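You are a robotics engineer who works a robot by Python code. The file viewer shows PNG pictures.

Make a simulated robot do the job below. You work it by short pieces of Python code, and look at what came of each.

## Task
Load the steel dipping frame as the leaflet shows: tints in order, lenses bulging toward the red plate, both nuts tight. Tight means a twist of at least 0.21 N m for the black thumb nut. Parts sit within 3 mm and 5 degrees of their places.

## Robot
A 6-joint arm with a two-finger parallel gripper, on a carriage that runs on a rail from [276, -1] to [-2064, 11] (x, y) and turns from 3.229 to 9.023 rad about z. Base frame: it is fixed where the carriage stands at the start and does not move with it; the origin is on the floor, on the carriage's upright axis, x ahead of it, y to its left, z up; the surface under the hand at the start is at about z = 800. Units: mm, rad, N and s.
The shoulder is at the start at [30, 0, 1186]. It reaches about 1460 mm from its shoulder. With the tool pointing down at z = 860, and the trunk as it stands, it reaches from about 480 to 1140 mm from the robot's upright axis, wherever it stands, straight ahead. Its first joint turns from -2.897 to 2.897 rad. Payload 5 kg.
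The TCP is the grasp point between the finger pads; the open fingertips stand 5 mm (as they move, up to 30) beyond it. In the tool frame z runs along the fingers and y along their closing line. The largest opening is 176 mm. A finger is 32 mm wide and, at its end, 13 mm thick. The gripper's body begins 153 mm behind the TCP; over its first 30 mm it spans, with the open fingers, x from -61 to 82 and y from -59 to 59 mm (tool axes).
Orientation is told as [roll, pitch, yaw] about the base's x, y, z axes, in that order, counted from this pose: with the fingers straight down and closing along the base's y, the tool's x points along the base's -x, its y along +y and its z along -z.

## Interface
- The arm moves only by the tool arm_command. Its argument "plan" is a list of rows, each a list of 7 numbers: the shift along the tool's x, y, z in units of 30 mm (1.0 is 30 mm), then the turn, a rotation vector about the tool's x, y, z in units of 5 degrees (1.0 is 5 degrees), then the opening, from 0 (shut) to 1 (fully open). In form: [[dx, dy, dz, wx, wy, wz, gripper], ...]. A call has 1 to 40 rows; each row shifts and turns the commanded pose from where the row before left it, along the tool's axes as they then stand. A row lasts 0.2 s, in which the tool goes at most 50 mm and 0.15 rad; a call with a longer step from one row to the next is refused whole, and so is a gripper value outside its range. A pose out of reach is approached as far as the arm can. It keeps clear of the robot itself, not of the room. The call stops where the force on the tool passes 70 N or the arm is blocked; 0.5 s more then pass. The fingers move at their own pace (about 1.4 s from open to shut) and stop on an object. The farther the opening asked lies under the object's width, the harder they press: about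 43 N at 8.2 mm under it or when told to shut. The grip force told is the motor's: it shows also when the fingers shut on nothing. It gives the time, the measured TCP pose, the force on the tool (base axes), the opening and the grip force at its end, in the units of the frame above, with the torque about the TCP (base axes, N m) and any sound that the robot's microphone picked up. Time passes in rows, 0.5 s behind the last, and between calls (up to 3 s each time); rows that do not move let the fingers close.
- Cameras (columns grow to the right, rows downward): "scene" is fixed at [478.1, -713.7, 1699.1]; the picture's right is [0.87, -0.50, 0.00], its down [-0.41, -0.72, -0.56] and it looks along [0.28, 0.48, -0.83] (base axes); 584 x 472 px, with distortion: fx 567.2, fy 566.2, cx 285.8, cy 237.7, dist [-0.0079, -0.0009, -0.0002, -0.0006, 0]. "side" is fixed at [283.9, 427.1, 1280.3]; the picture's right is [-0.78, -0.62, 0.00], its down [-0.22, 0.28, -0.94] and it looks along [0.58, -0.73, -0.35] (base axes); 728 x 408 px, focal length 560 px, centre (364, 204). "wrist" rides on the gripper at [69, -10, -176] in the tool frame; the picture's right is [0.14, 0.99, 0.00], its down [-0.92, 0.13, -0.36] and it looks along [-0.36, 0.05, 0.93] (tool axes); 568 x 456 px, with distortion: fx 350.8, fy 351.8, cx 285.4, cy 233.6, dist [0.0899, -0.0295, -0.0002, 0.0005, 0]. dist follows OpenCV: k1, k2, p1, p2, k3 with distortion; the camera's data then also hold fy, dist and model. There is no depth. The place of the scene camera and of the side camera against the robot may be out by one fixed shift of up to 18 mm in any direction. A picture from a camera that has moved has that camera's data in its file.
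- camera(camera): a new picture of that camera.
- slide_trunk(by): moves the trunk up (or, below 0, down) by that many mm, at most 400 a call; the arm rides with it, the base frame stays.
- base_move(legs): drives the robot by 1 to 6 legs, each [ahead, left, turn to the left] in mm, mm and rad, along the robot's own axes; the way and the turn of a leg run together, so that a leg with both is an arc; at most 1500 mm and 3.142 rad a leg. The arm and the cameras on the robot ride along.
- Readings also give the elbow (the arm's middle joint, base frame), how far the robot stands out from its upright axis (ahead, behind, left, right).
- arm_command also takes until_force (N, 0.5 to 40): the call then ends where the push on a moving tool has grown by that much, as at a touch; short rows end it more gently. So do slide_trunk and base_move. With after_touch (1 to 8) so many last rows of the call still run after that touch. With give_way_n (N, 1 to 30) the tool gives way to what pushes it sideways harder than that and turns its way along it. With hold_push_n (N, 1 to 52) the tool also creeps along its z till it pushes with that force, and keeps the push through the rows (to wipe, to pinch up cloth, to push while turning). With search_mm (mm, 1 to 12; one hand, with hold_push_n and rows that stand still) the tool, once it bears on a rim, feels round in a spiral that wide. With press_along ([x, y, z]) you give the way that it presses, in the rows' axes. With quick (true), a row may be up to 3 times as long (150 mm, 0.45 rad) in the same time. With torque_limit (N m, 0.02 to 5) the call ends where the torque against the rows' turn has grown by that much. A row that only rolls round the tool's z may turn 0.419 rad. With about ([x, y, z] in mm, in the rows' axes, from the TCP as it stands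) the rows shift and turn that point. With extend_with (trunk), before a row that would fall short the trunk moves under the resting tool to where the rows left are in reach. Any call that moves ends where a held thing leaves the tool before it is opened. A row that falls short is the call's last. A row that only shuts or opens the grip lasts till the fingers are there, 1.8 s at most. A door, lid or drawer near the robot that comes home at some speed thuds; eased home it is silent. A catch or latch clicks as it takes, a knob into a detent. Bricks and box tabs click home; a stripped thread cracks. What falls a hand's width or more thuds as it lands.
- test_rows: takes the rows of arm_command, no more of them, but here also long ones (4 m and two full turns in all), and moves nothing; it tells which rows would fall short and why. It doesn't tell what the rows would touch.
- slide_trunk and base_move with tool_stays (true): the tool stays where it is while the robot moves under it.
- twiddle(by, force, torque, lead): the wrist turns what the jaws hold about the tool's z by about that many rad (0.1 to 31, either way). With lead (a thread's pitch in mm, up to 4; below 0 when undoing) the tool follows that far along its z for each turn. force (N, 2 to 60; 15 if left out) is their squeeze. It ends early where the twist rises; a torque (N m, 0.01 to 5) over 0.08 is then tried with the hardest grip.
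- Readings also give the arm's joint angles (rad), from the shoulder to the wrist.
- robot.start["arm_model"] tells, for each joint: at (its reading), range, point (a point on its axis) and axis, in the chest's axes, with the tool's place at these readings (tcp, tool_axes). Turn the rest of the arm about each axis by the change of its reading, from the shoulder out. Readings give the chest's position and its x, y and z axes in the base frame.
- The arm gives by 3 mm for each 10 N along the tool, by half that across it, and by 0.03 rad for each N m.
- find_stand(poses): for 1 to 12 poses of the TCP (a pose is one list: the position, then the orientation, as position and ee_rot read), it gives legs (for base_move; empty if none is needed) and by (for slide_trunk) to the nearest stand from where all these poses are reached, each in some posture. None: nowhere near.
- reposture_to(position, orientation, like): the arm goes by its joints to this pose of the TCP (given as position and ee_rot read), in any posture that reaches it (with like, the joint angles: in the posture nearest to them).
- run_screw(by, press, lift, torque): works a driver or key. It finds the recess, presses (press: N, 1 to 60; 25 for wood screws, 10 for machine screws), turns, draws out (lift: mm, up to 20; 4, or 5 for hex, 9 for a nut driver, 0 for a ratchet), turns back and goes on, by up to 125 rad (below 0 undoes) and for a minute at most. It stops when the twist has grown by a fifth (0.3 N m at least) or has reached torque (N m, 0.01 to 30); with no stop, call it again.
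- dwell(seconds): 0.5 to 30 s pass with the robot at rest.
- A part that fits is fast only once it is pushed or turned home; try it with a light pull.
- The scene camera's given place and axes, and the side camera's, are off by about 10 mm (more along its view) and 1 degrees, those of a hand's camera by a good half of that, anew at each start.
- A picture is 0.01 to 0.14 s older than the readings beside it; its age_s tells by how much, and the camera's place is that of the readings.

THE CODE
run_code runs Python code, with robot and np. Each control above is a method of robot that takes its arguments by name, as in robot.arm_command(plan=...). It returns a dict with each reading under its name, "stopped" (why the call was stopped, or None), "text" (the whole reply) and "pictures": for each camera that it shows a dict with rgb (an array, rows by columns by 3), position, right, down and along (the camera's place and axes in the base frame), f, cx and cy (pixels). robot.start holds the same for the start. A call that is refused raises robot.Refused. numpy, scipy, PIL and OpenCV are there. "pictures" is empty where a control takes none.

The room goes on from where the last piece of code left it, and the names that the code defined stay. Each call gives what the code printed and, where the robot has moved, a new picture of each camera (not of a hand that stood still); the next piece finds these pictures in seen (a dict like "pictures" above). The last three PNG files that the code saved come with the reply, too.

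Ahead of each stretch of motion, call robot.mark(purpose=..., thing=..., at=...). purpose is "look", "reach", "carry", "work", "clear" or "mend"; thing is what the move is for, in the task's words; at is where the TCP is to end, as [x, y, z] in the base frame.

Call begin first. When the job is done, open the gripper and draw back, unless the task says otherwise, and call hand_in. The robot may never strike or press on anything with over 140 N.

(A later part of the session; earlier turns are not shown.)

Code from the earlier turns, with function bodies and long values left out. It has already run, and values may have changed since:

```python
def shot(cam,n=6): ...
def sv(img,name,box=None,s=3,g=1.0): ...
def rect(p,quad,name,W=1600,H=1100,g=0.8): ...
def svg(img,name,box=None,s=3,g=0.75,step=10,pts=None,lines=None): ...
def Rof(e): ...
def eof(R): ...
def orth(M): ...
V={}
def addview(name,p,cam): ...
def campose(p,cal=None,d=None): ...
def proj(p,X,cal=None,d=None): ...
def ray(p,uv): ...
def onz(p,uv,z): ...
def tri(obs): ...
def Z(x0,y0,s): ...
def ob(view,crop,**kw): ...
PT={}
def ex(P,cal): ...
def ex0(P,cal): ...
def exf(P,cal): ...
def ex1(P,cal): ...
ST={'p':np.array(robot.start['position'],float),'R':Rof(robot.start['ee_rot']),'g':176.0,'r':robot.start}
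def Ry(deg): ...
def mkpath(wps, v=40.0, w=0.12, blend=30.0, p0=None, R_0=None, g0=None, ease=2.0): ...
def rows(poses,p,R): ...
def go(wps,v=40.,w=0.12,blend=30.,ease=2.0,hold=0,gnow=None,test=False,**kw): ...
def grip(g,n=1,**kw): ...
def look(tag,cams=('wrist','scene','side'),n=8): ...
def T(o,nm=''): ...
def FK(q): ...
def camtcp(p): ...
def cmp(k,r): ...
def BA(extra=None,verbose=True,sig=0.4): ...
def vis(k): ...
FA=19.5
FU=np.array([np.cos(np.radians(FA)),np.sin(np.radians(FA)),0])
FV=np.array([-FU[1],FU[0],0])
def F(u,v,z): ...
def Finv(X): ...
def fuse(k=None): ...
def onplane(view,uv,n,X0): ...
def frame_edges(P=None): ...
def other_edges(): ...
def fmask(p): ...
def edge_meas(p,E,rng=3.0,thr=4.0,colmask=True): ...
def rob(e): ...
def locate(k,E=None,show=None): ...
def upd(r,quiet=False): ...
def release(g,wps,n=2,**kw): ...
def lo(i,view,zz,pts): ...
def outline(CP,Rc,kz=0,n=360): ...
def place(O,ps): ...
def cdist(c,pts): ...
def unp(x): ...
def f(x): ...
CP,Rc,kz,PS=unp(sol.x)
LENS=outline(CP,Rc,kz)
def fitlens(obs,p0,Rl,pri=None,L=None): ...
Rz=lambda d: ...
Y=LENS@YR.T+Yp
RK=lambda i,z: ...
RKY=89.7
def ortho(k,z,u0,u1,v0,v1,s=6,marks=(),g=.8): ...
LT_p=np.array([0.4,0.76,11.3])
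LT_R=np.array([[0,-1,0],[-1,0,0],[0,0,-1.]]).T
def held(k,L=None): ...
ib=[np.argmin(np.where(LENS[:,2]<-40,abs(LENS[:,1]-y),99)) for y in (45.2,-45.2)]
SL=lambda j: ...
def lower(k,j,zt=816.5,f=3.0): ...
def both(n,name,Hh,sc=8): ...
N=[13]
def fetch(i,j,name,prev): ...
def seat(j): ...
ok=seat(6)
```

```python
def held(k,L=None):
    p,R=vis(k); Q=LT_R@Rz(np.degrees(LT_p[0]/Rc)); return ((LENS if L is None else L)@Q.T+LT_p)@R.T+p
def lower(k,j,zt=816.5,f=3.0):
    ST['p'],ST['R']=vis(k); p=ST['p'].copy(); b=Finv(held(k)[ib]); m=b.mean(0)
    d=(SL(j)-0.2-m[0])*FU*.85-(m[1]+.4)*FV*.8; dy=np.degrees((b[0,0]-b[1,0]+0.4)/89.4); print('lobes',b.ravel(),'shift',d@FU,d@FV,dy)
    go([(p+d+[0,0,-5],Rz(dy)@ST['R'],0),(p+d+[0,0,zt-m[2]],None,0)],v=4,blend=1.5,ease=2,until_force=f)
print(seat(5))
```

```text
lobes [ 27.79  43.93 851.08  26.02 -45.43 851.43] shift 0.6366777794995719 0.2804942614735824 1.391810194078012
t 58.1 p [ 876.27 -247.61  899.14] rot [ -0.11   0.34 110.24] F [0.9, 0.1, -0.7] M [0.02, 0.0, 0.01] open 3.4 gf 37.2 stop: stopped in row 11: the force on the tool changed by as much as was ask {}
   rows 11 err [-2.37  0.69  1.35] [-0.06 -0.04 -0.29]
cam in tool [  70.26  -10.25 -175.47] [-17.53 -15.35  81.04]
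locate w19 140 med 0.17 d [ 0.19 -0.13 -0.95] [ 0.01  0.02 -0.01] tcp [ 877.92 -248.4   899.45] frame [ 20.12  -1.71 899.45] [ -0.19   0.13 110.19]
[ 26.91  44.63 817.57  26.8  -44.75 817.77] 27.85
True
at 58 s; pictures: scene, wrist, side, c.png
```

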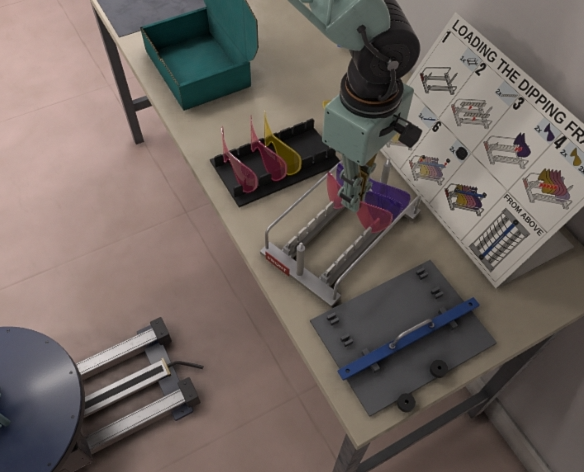

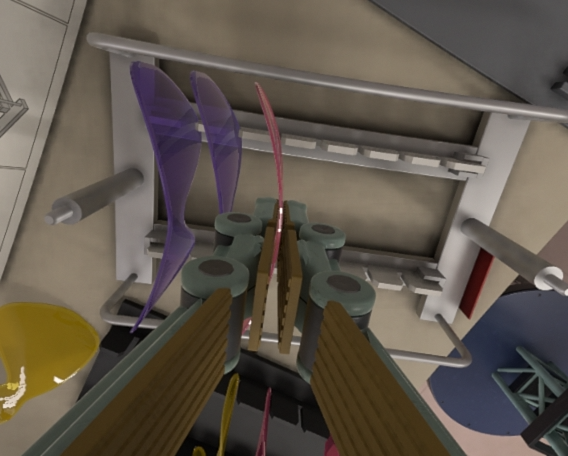

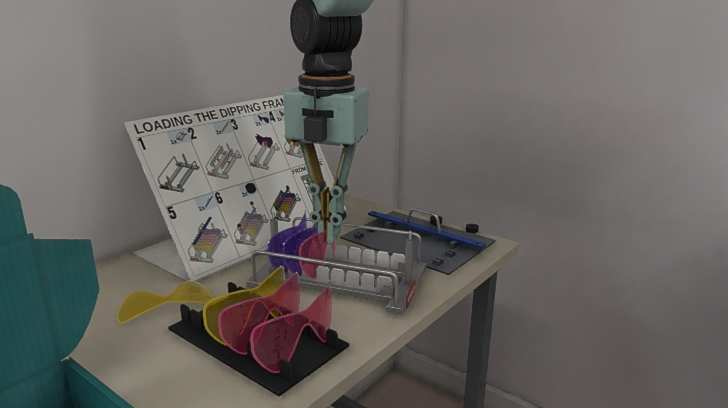

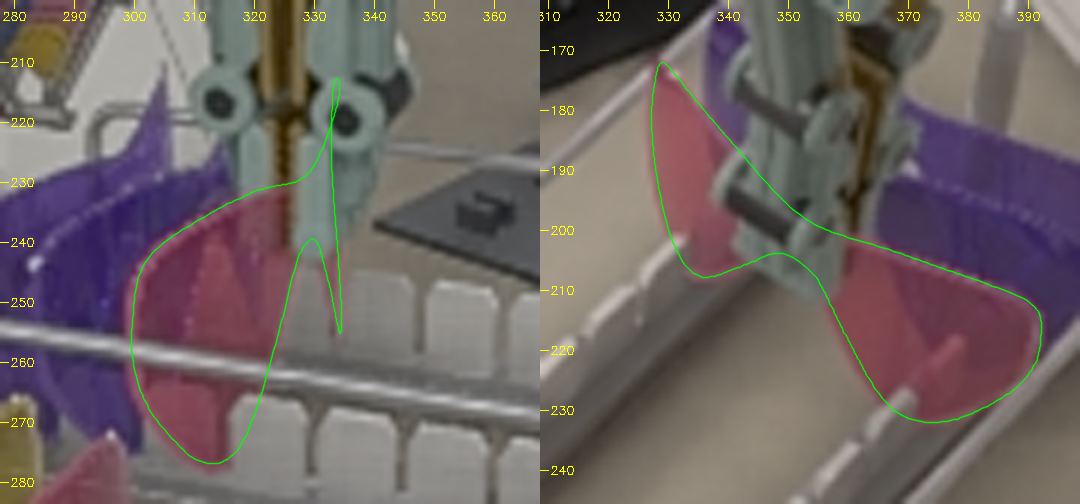

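```python
fetch(2,4,'second pink lens','first pink lens')
```

```text
t 58.8 p [ 876.92 -246.61  898.56] rot [  0.     0.34 110.24] F [0.3, -1.0, 0.4] M [-0.01, 0.02, -0.05] open 11.8 gf 0.0 stop:  {'mean force': [0.24, -0.15, 0.16]}
t 61.7 p [791.63 -34.11 895.2 ] rot [ 0.   -0.23 90.01] F [-0.5, 0.0, 1.0] M [0.0, -0.03, -0.01] open 14.8 gf 0.0 stop:  {}
   rows 13 err [-1.57  0.39  1.2 ] [0.24 0.06 0.29]
t 62.5 p [792.06 -34.13 894.95] rot [ 0.   -0.29 90.01] F [0.0, -0.5, 0.1] M [0.02, -0.01, -0.01] open 3.3 gf 37.1 stop:  {'mean force': [-0.01, -0.29, 0.01]}
cam in tool [  68.45  -10.33 -175.18] [-17.43 -15.24  81.14]
locate w20 93 med 0.12 d [-0.58 -0.62  0.41] [ 0.04  0.01 -0.02] tcp [794.27 -33.99 893.31] frame [ 12.84 228.32 893.31] [-0.03 -0.27 89.87]
in hand [ 0.32  0.76 11.31]
t 65.8 p [ 850.55 -256.53  931.98] rot [ -0.06   0.23 109.26] F [-0.6, 0.3, -0.1] M [-0.02, -0.04, -0.03] open 3.3 gf 36.8 stop:  {}
   rows 14 err [-2.02 -1.31  0.98] [-0.17 -0.09 -0.2 ]
cam in tool [  68.61   -9.27 -176.69] [-17.43 -15.16  81.04]
locate w21 161 med 0.21 d [-0.96 -0.33 -1.03] [ 0.02 -0.05 -0.02] tcp [ 852.07 -256.32  933.28] frame [ -6.89  -0.55 933.28] [ -0.08   0.21 109.28]
[[ -0.22  43.5  849.91]
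 [ -0.36 -45.87 850.23]] 0.85
at 66 s; pictures: scene, wrist, side, a.png, b.png
```

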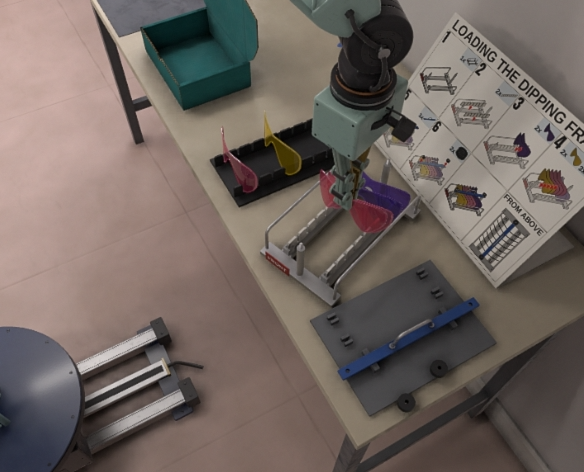

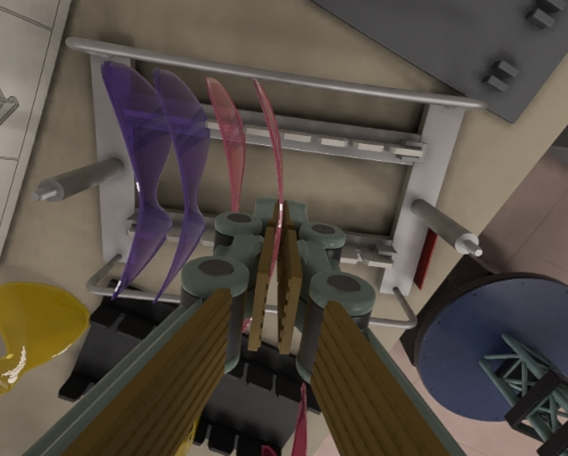

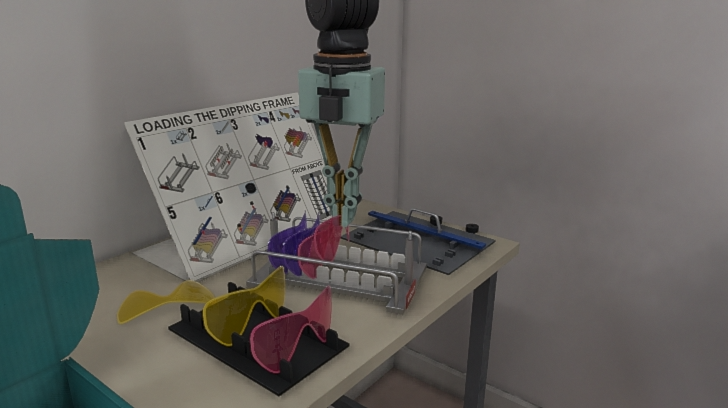

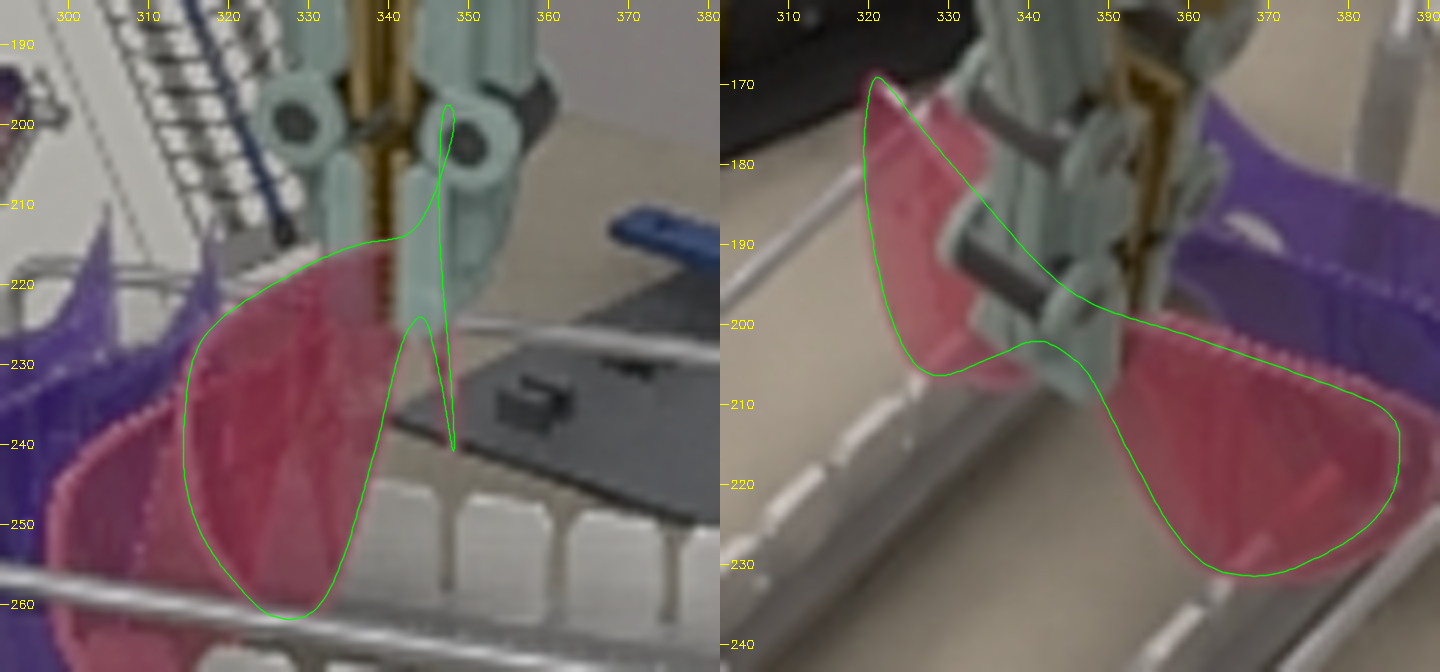

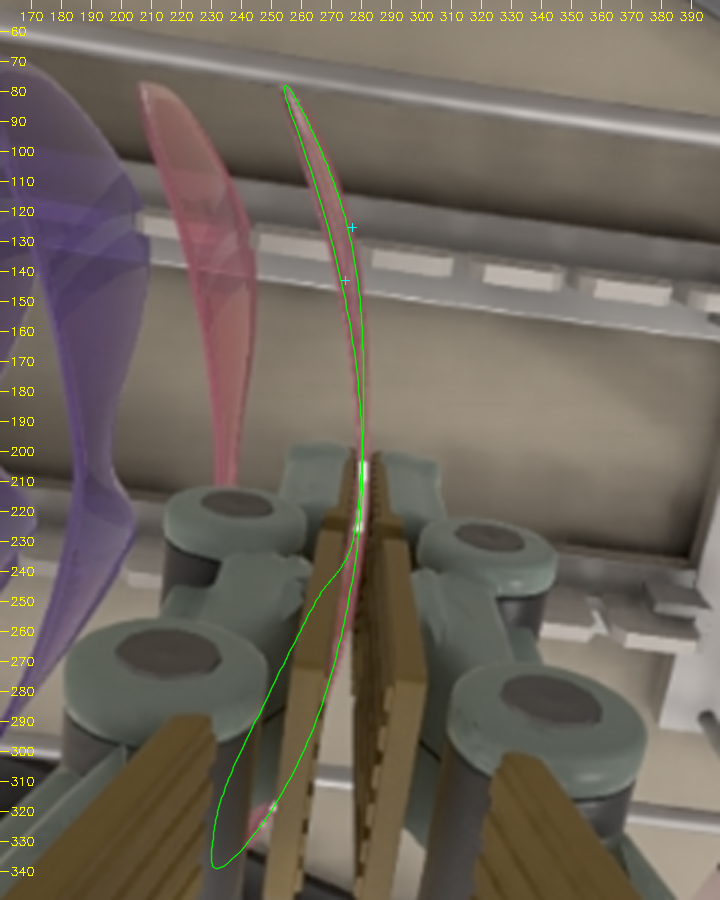

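```python
if seat(4): fetch(0,3,'third pink lens','second pink lens')
```

```text
lobes [ -0.22  43.5  849.91  -0.36 -45.87 850.23] shift 0.8008700120221448 0.6280470022856423 0.3481628423143709
t 68.5 p [ 851.5  -254.13  900.9 ] rot [ -0.11   0.23 109.72] F [-0.4, -0.7, 0.9] M [0.01, 0.01, 0.04] open 3.3 gf 37.4 stop: stopped in row 11: the force on the tool changed by as much as was ask {}
   rows 11 err [-1.12  1.34  1.69] [-0.   -0.03  0.17]
cam in tool [  70.75   -8.47 -174.52] [-17.41 -15.18  81.08]
locate w22 117 med 0.47 d [-0.58  0.65 -0.47] [-0.03 -0.02  0.01] tcp [ 852.1  -255.26  899.91] frame [ -6.51   0.44 899.91] [ -0.13   0.2  109.7 ]
[ -0.1   44.55 816.54   0.42 -44.82 816.86] 0.85
t 69.3 p [ 851.24 -254.03  900.84] rot [  0.     0.23 109.72] F [0.3, 0.4, 0.3] M [0.02, 0.01, 0.0] open 12.0 gf 0.1 stop:  {'mean force': [-0.37, -0.02, 0.38]}
t 72.6 p [728.57 -35.67 892.91] rot [-0.29  0.   89.78] F [-0.3, -1.0, -0.1] M [0.0, -0.04, 0.03] open 15.2 gf 0.0 stop:  {}
   rows 14 err [-0.43 -1.57 -1.09] [-0.03 -0.25  0.08]
t 73.3 p [728.19 -35.66 892.81] rot [-0.06  0.   89.9 ] F [-0.9, 1.4, 0.3] M [0.01, 0.04, 0.03] open 3.1 gf 37.1 stop:  {'mean force': [-0.52, 0.26, -0.09]}
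cam in tool [  68.31  -10.26 -175.85] [-17.44 -15.21  81.09]
locate w23 68 med 0.07 d [-0.93 -0.2   0.69] [ 0.01 -0.01  0.01] tcp [730.55 -34.81 891.76] frame [-47.5  248.82 891.76] [-0.09  0.01 89.79]
in hand [-1.28  0.76  9.76]
t 76.8 p [ 826.08 -267.65  932.84] rot [ -0.34  -0.06 109.49] F [-0.2, -1.3, -0.3] M [0.0, -0.03, 0.05] open 3.1 gf 37.2 stop:  {}
   rows 15 err [-1.57 -1.91  1.84] [ 0.17 -0.29 -0.04]
cam in tool [  68.78   -9.97 -175.28] [-17.49 -15.14  81.12]
locate w24 137 med 0.28 d [-0.65 -0.52 -1.42] [ 0.04 -0.02 -0.16] tcp [ 828.01 -267.87  933.03] frame [-33.42  -3.4  933.03] [ -0.35  -0.04 109.49]
[[-26.03  42.55 851.44]
 [-26.87 -46.82 851.37]] -26.15
at 77 s; pictures: scene, wrist, side, c.png, a.png, b.png
```

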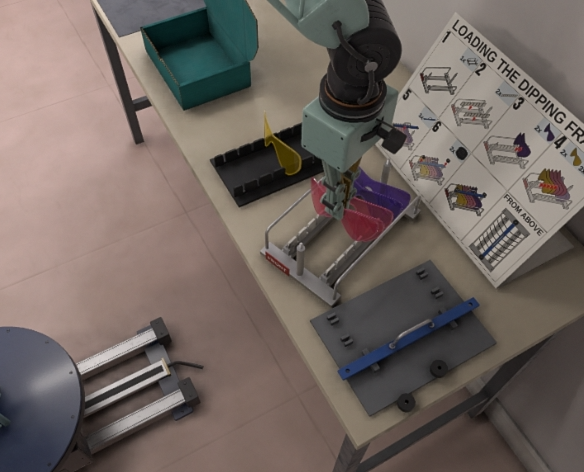

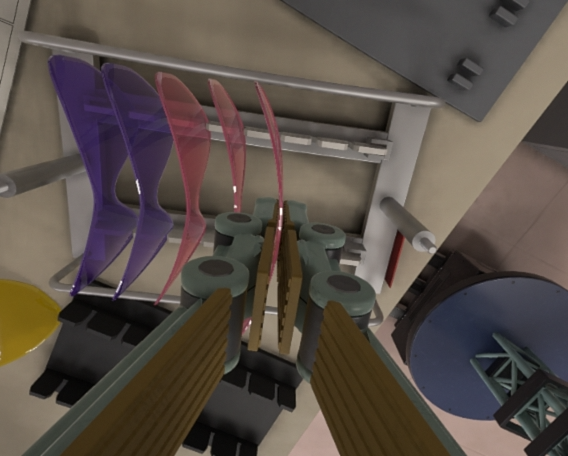

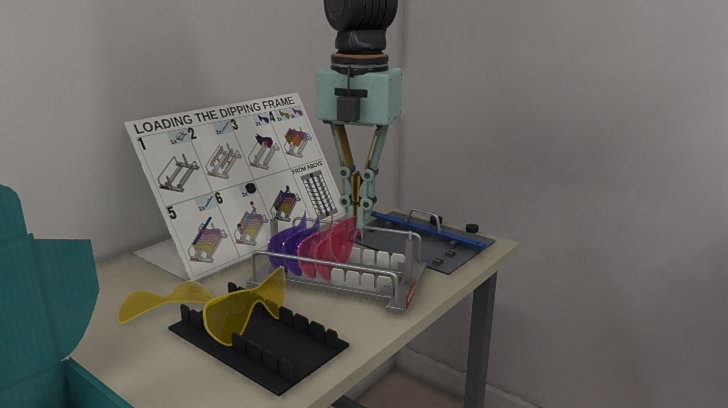

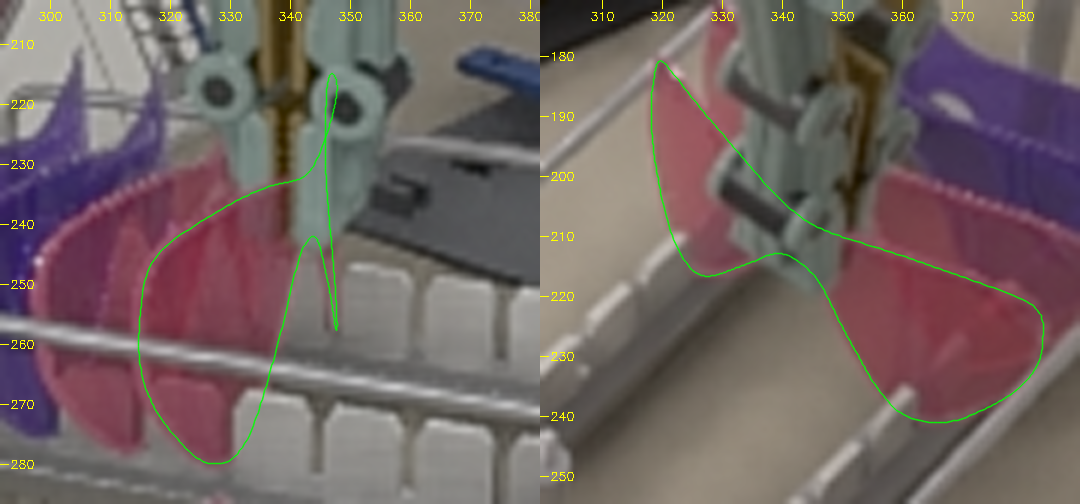

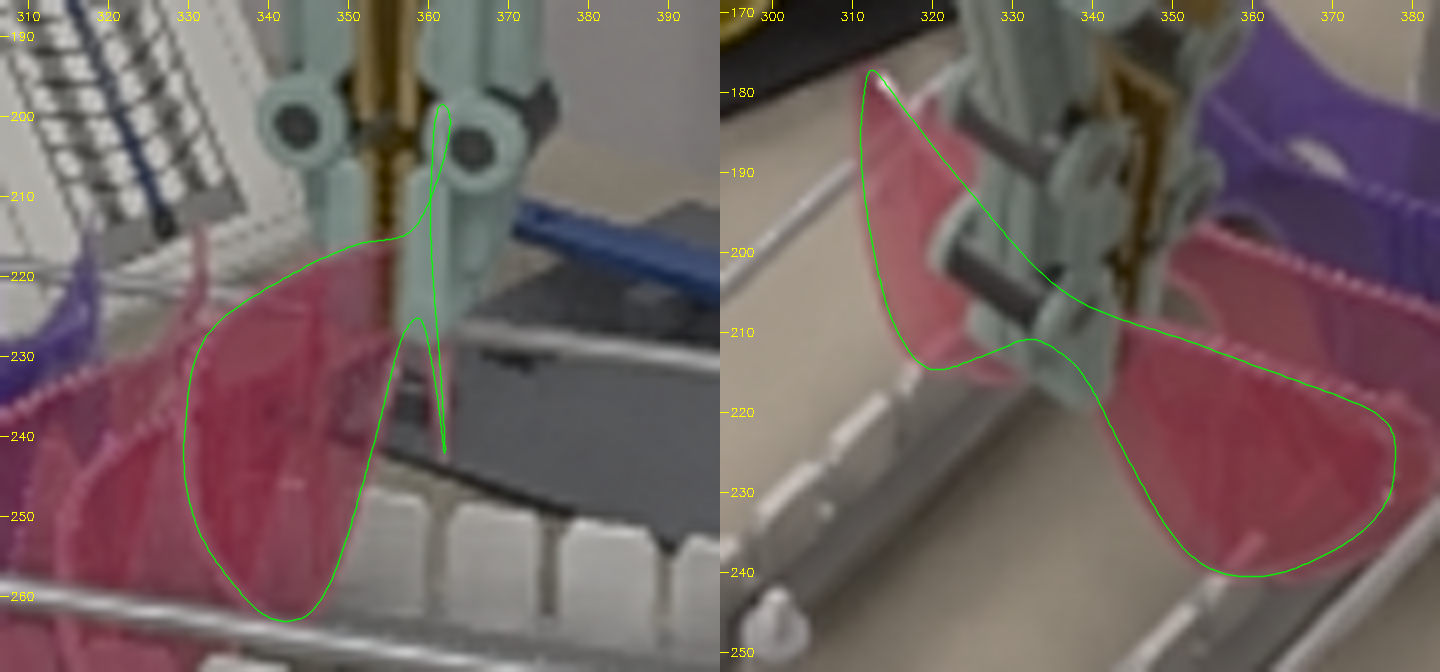

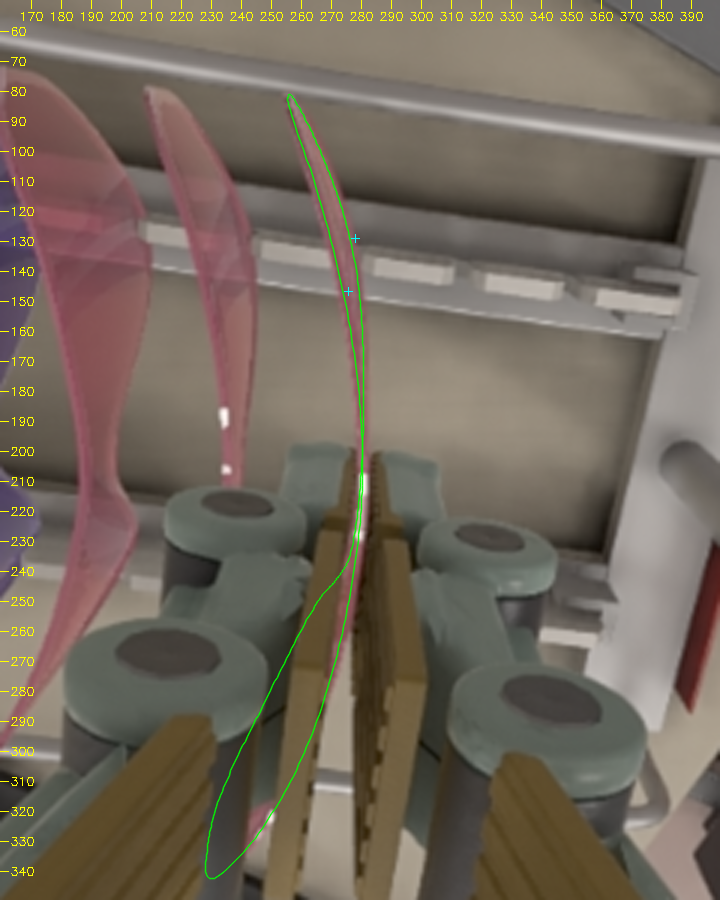

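```python
if seat(3): fetch(3,2,'first yellow lens','third pink lens')
```

```text
lobes [-26.03  42.55 851.44 -26.87 -46.82 851.37] shift 0.08504536273583006 1.3847345394349777 0.7897758806480198
t 79.6 p [ 825.7  -265.27  898.59] rot [ -0.29  -0.06 110.52] F [0.4, 1.7, 0.0] M [-0.03, -0.04, 0.01] open 3.1 gf 37.2 stop: stopped in row 11: the force on the tool changed by as much as was ask {}
   rows 11 err [-1.94  1.27  0.95] [0.01 0.1  0.23]
cam in tool [  69.92  -10.83 -176.78] [-17.57 -15.21  81.1 ]
locate w25 111 med 0.25 d [ 0.43 -0.48 -0.62] [ 0.02  0.02 -0.1 ] tcp [ 827.43 -266.17  899.7 ] frame [-33.4   -1.61 899.7 ] [ -0.2   -0.19 110.51]
[-27.05  44.68 818.2  -26.28 -44.69 817.91] -26.15
t 80.3 p [ 825.37 -265.16  898.32] rot [ -0.29   0.   110.52] F [0.7, -0.2, 1.3] M [-0.01, 0.01, 0.02] open 11.9 gf 0.1 stop:  {'mean force': [-0.33, -0.09, 0.24]}
t 83.3 p [826.42 -36.54 893.59] rot [ 0.29  0.17 89.5 ] F [-0.1, -0.4, 0.1] M [-0.01, 0.07, 0.01] open 14.8 gf 0.0 stop:  {}
   rows 13 err [ 1.12 -1.84 -0.41] [-0.19  0.3  -0.2 ]
t 84.0 p [826.34 -35.5  894.59] rot [ 0.46  0.23 89.61] F [-2.8, 0.4, 0.6] M [0.03, 0.18, 0.12] open 3.2 gf 37.0 stop:  {'mean force': [-1.21, 0.34, 0.23]}
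cam in tool [  69.11   -7.76 -175.66] [-17.56 -15.14  80.9 ]
locate w26 87 med 0.19 d [ 0.19 -0.09  0.66] [ 0.01 -0.    0.08] tcp [824.51 -35.43 893.49] frame [ 40.87 216.87 893.49] [ 0.58  0.14 89.66]
in hand [-1.41  0.76 11.49]
t 87.2 p [ 801.43 -274.82  932.03] rot [ -0.23   0.29 109.26] F [0.0, -0.1, -1.1] M [-0.01, 0.03, -0.01] open 3.2 gf 36.8 stop:  {}
   rows 14 err [-0.81  0.06  1.03] [-0.14 -0.37 -0.22]
cam in tool [  68.64  -10.53 -175.41] [-17.45 -15.26  81.05]
locate w27 145 med 0.20 d [-0.29 -0.15 -0.82] [ 0.03 -0.02 -0.11] tcp [ 803.48 -274.08  932.01] frame [-58.62  -1.07 932.01] [ -0.41   0.21 109.31]
[[-50.93  44.63 848.5 ]
 [-52.14 -44.74 848.81]] -53.15
at 87 s; pictures: scene, wrist, side, c.png, a.png, b.png
```

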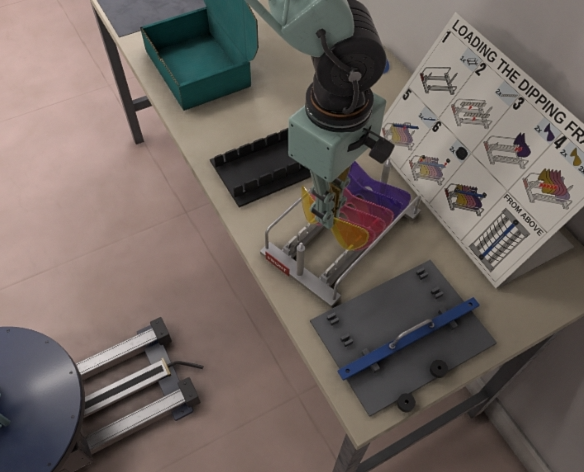

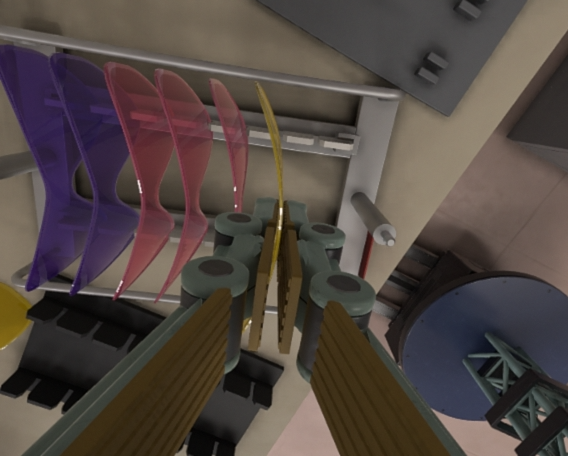

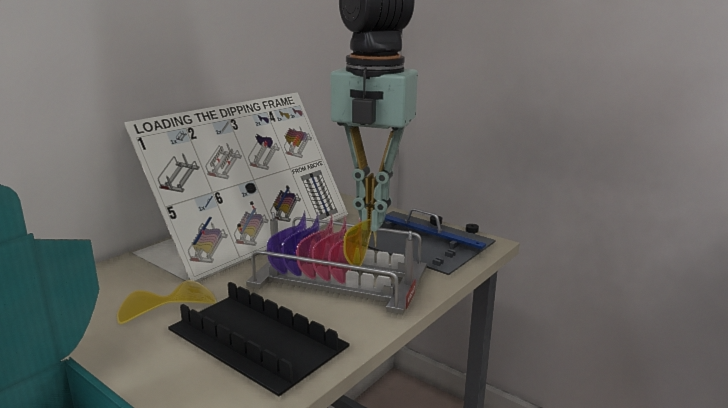

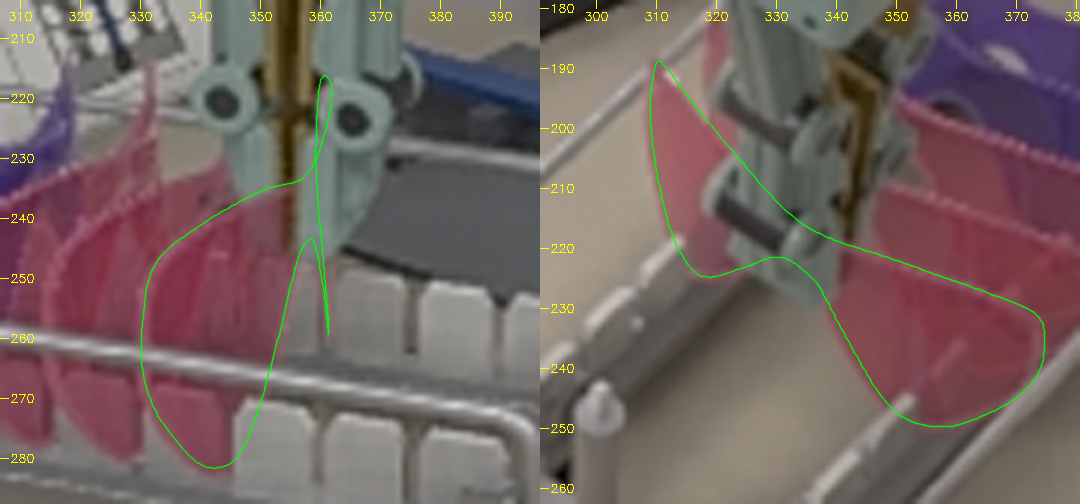

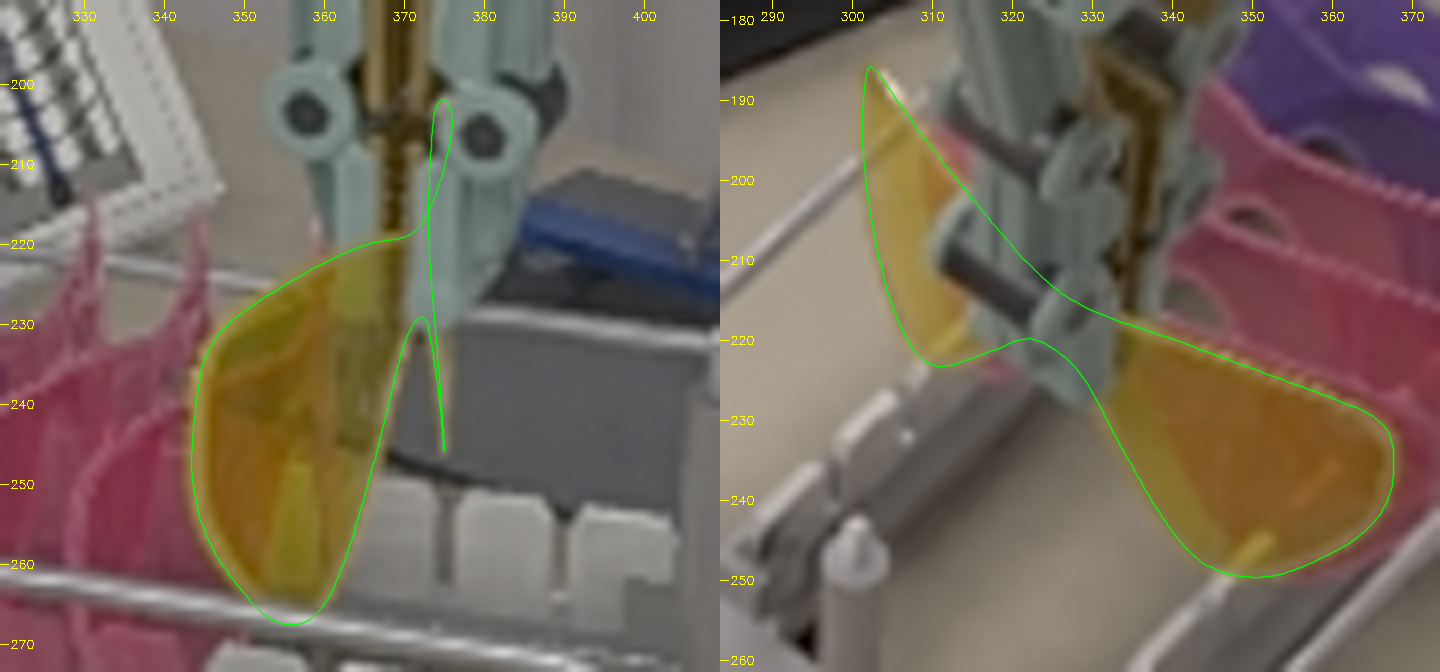

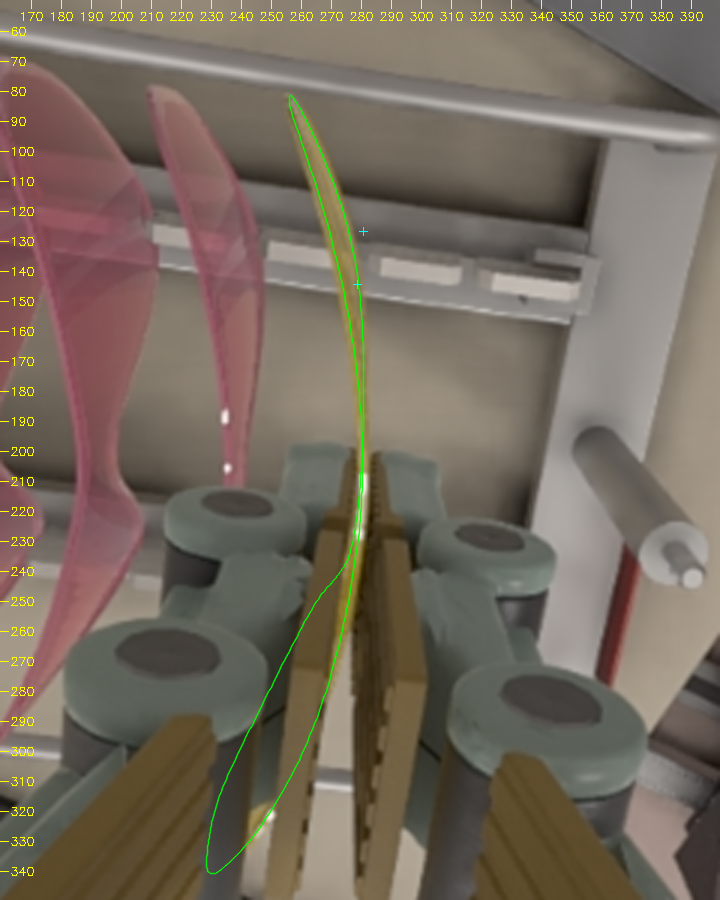

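```python
print(seat(2)); n=N[0]
K=[PT[k] for k in ('K1','K2','K3','K4','K1')]; print(np.array(K))
svg(V['sd%d'%n],'a.png',(105,260,360,400),6,lines=[proj('sd0',Y),proj('sd0',np.array(K))])
svg(V['sc%d'%n],'b.png',(120,0,400,215),5,lines=[proj('sc0',Y),proj('sc0',np.array(K))]);
```

```text
lobes [-50.93  44.63 848.5  -52.14 -44.74 848.81] shift -1.5414659514178284 -0.27462126183329877 1.0320853276196917
t 89.6 p [ 800.97 -275.54  901.02] rot [ -0.34   0.17 110.24] F [-0.1, -0.5, 2.6] M [0.03, 0.0, 0.0] open 3.2 gf 36.8 stop:  {}
   rows 11 err [-1.16 -0.69  1.67] [-0.03  0.02 -0.11]
cam in tool [  68.91  -10.06 -174.75] [-17.55 -15.09  80.95]
locate w28 66 med 0.42 d [-0.38 -0.48  0.06] [ 0.01 -0.03 -0.04] tcp [ 802.19 -275.46  899.38] frame [-60.3   -1.94 899.38] [ -0.31   0.2  110.32]
[-53.56  43.89 815.86 -53.19 -45.48 816.17] -53.15
True
[[ 713.24   36.23  801.7 ]
 [ 712.33 -102.89  801.79]
 [ 951.04 -104.98  801.63]
 [ 952.72   34.41  801.69]
 [ 713.24   36.23  801.7 ]]
at 90 s; pictures: scene, wrist, side, c.png, a.png, b.png
```

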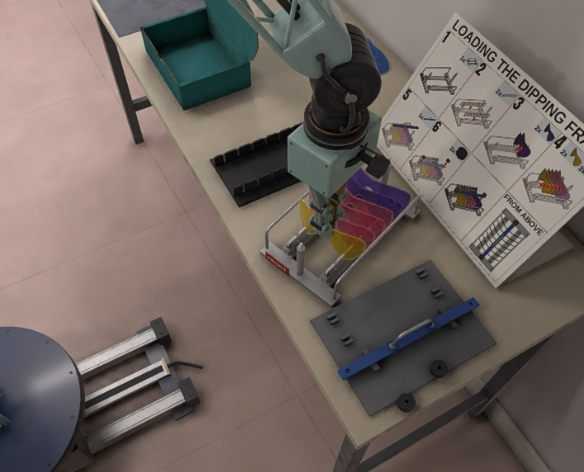

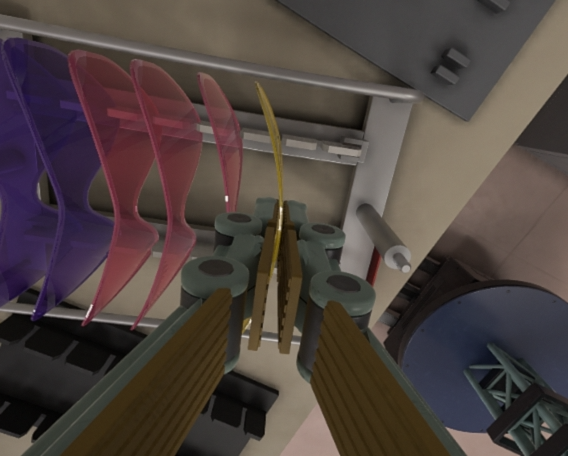

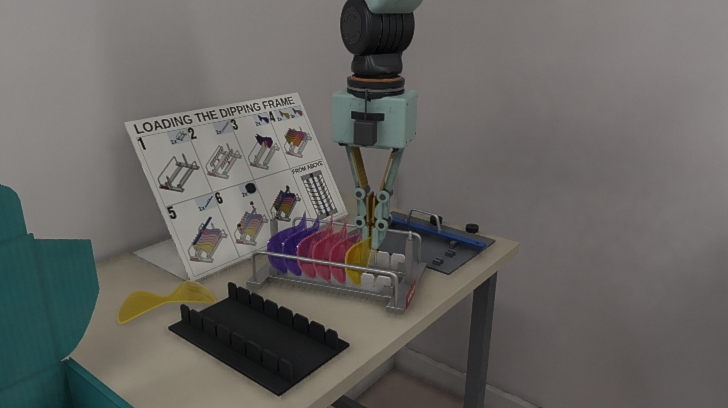

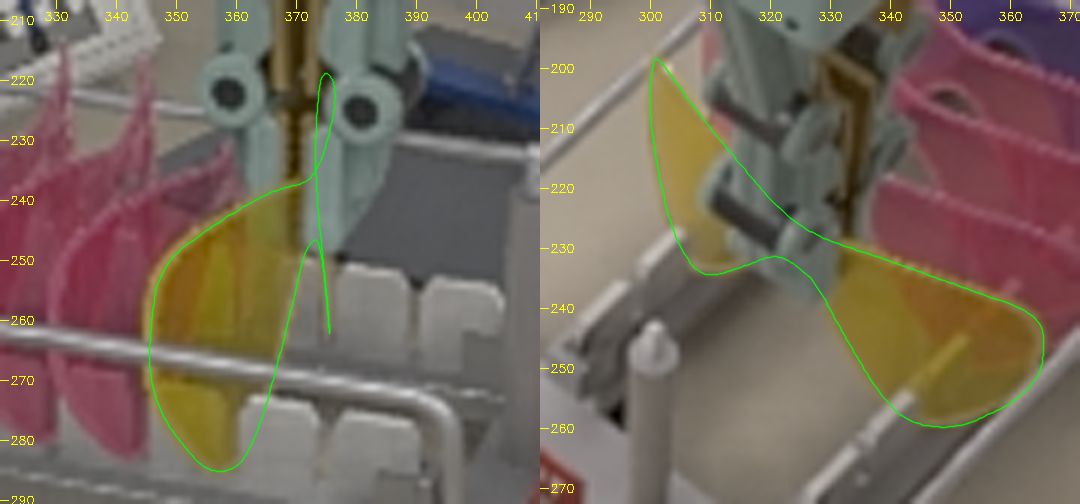

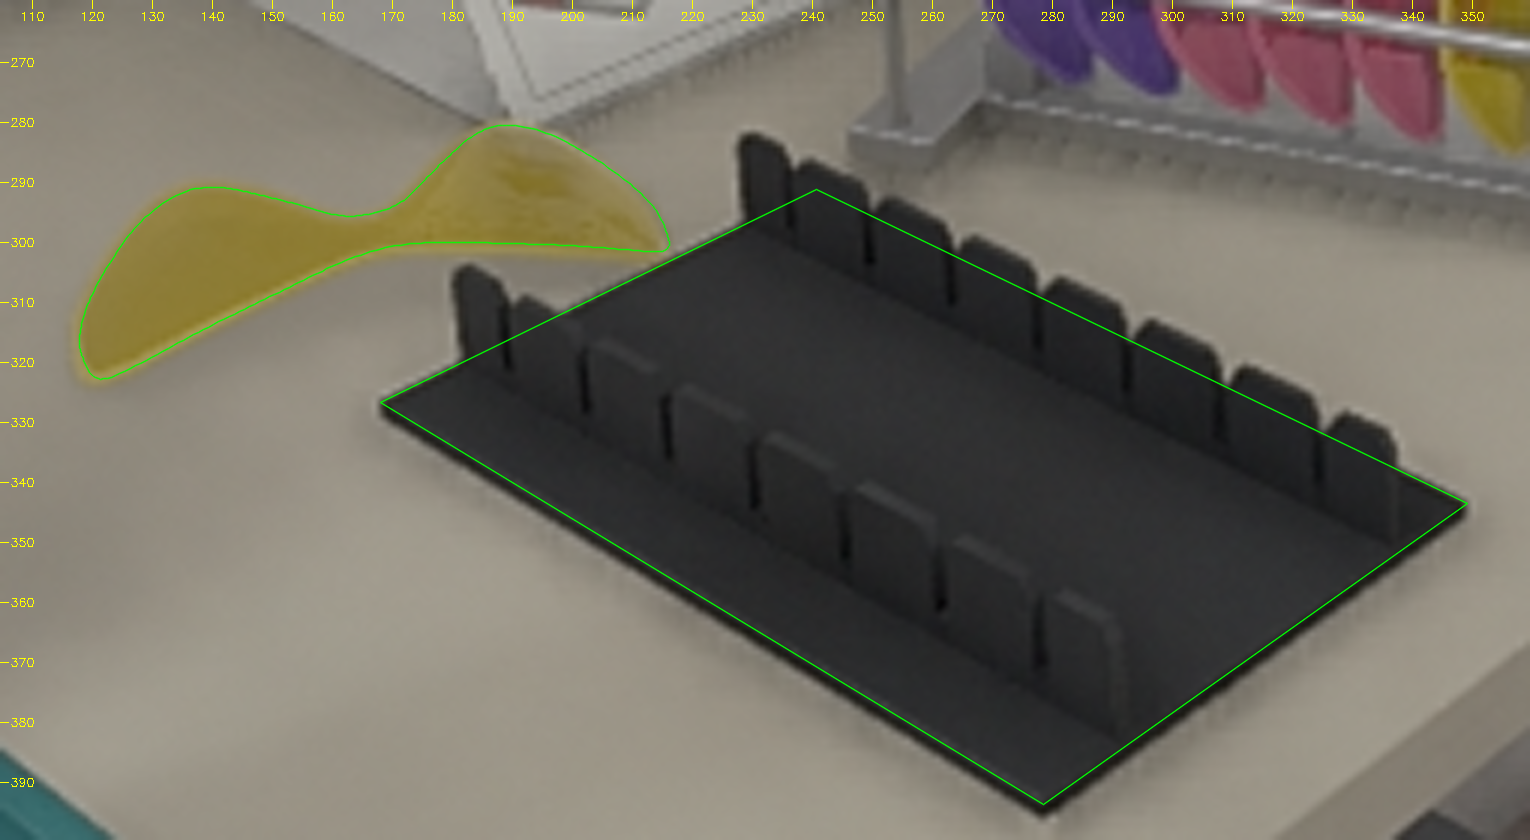

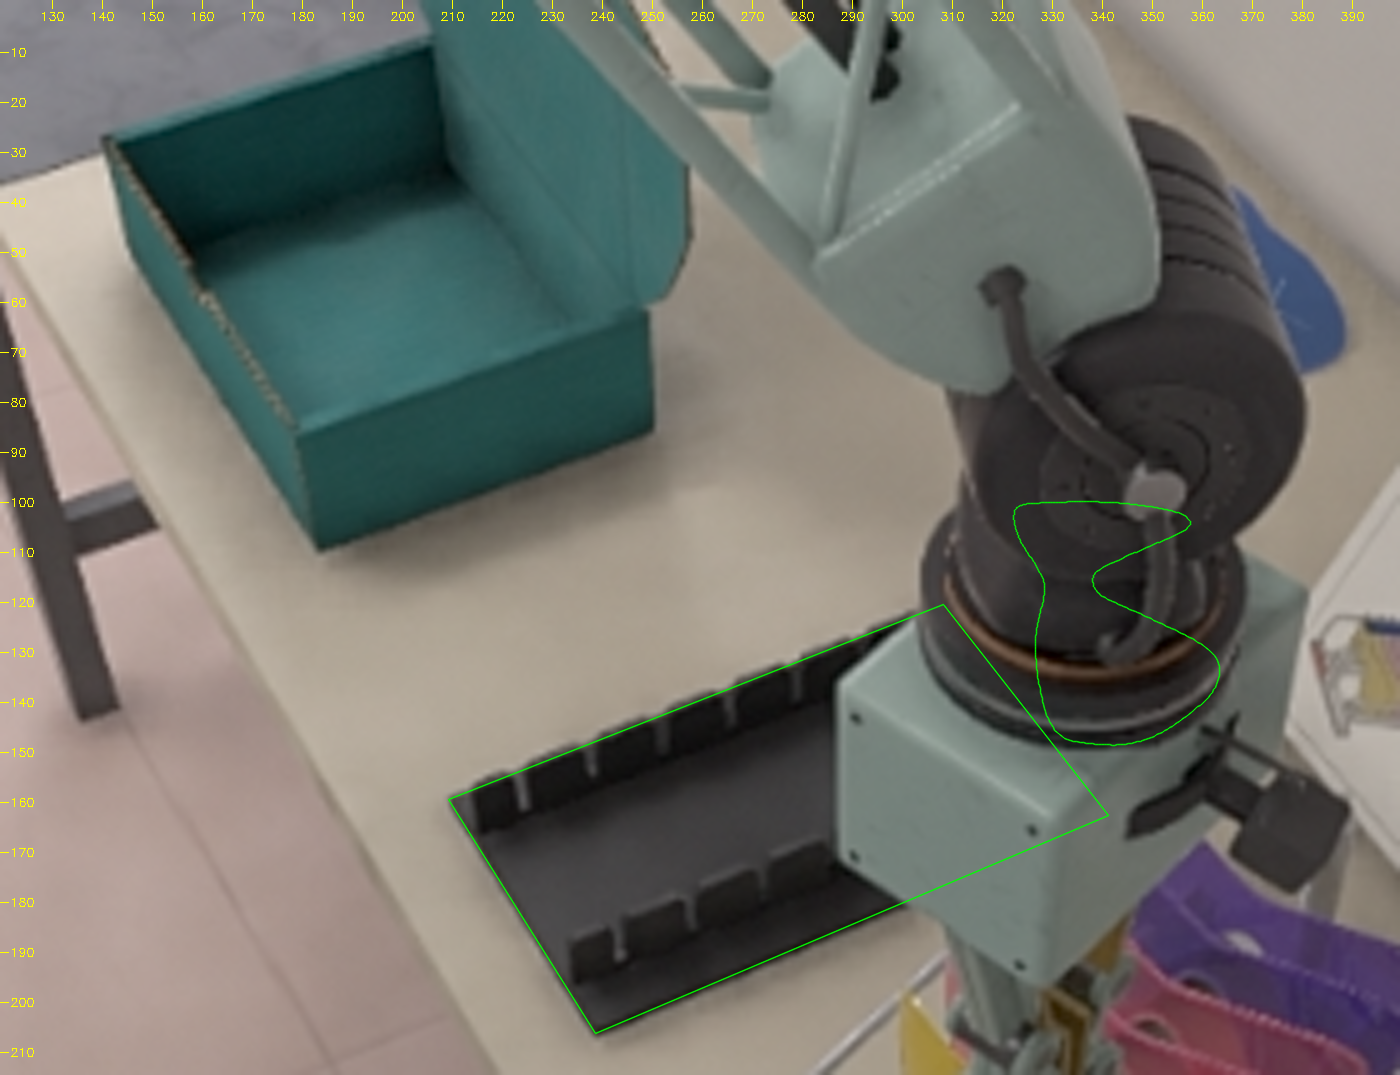

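```python
z=Z(120,0,5)
b1=onz('sc0',z(318,551),799); b2=onz('sc0',z(655,430),799); print(b1,b2)
print(onplane('sc0',z(300,432),np.array([0,1.,0]),b1),onplane('sc0',z(648,310),np.array([0,1.,0]),b2),'flap',onplane('sc0',z(692,235),np.array([0,1.,0]),b2),onplane('sc0',z(690,160),np.array([0,1.,0]),b2))
T({'sc0':z(648,310),'sd0':(70,358)},'box corner')
s=Z(105,260,6); w=Z(0,0,3)
T({'sd0':s(462,265),'w10':w(474,722)},'rack tooth')
print([onz('w10',w(*q),zz) for q,zz in [((463,712),829),((463,730),829),((520,736),833),((463,340),829),((463,361),829)]])
p,R=vis('w12')
svg(V['sd12'],'a.png',(265,140,330,230),14,pts=[proj('sd12',np.array([-18,y,zz])@R.T+p) for y in (-30,-20,-10,0,10,20,30) for zz in (30,20,10,0,-10,-20,-30,-50,-60,-70,-80)])
svg(V['sd12'],'b.png',(230,0,360,140),8,pts=[proj('sd12',np.array([0,y,zz])@R.T+p) for y in (-80,-60,-40,0,40,60,80) for zz in (-150,-200,-250,-300,-333)]);
```

```text
[724.98 200.7  799.  ] [893.86 198.58 799.  ]
[727.28 200.7  867.12] [893.92 198.58 867.96] flap [917.23 198.58 899.41] [917.78 198.58 937.73]
box corner [894.   199.54 866.26] [0.4, 0.7]
rack tooth [946.98   9.49 831.23] [0.8, 1.6]
[array([949.49,   7.18, 829.  ]), array([949.48,  12.14, 829.  ]), array([934.18,  10.24, 833.  ]), array([948.77, -82.26, 829.  ]), array([948.85, -77.83, 829.  ])]
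at 90 s; pictures: a.png, b.png
```

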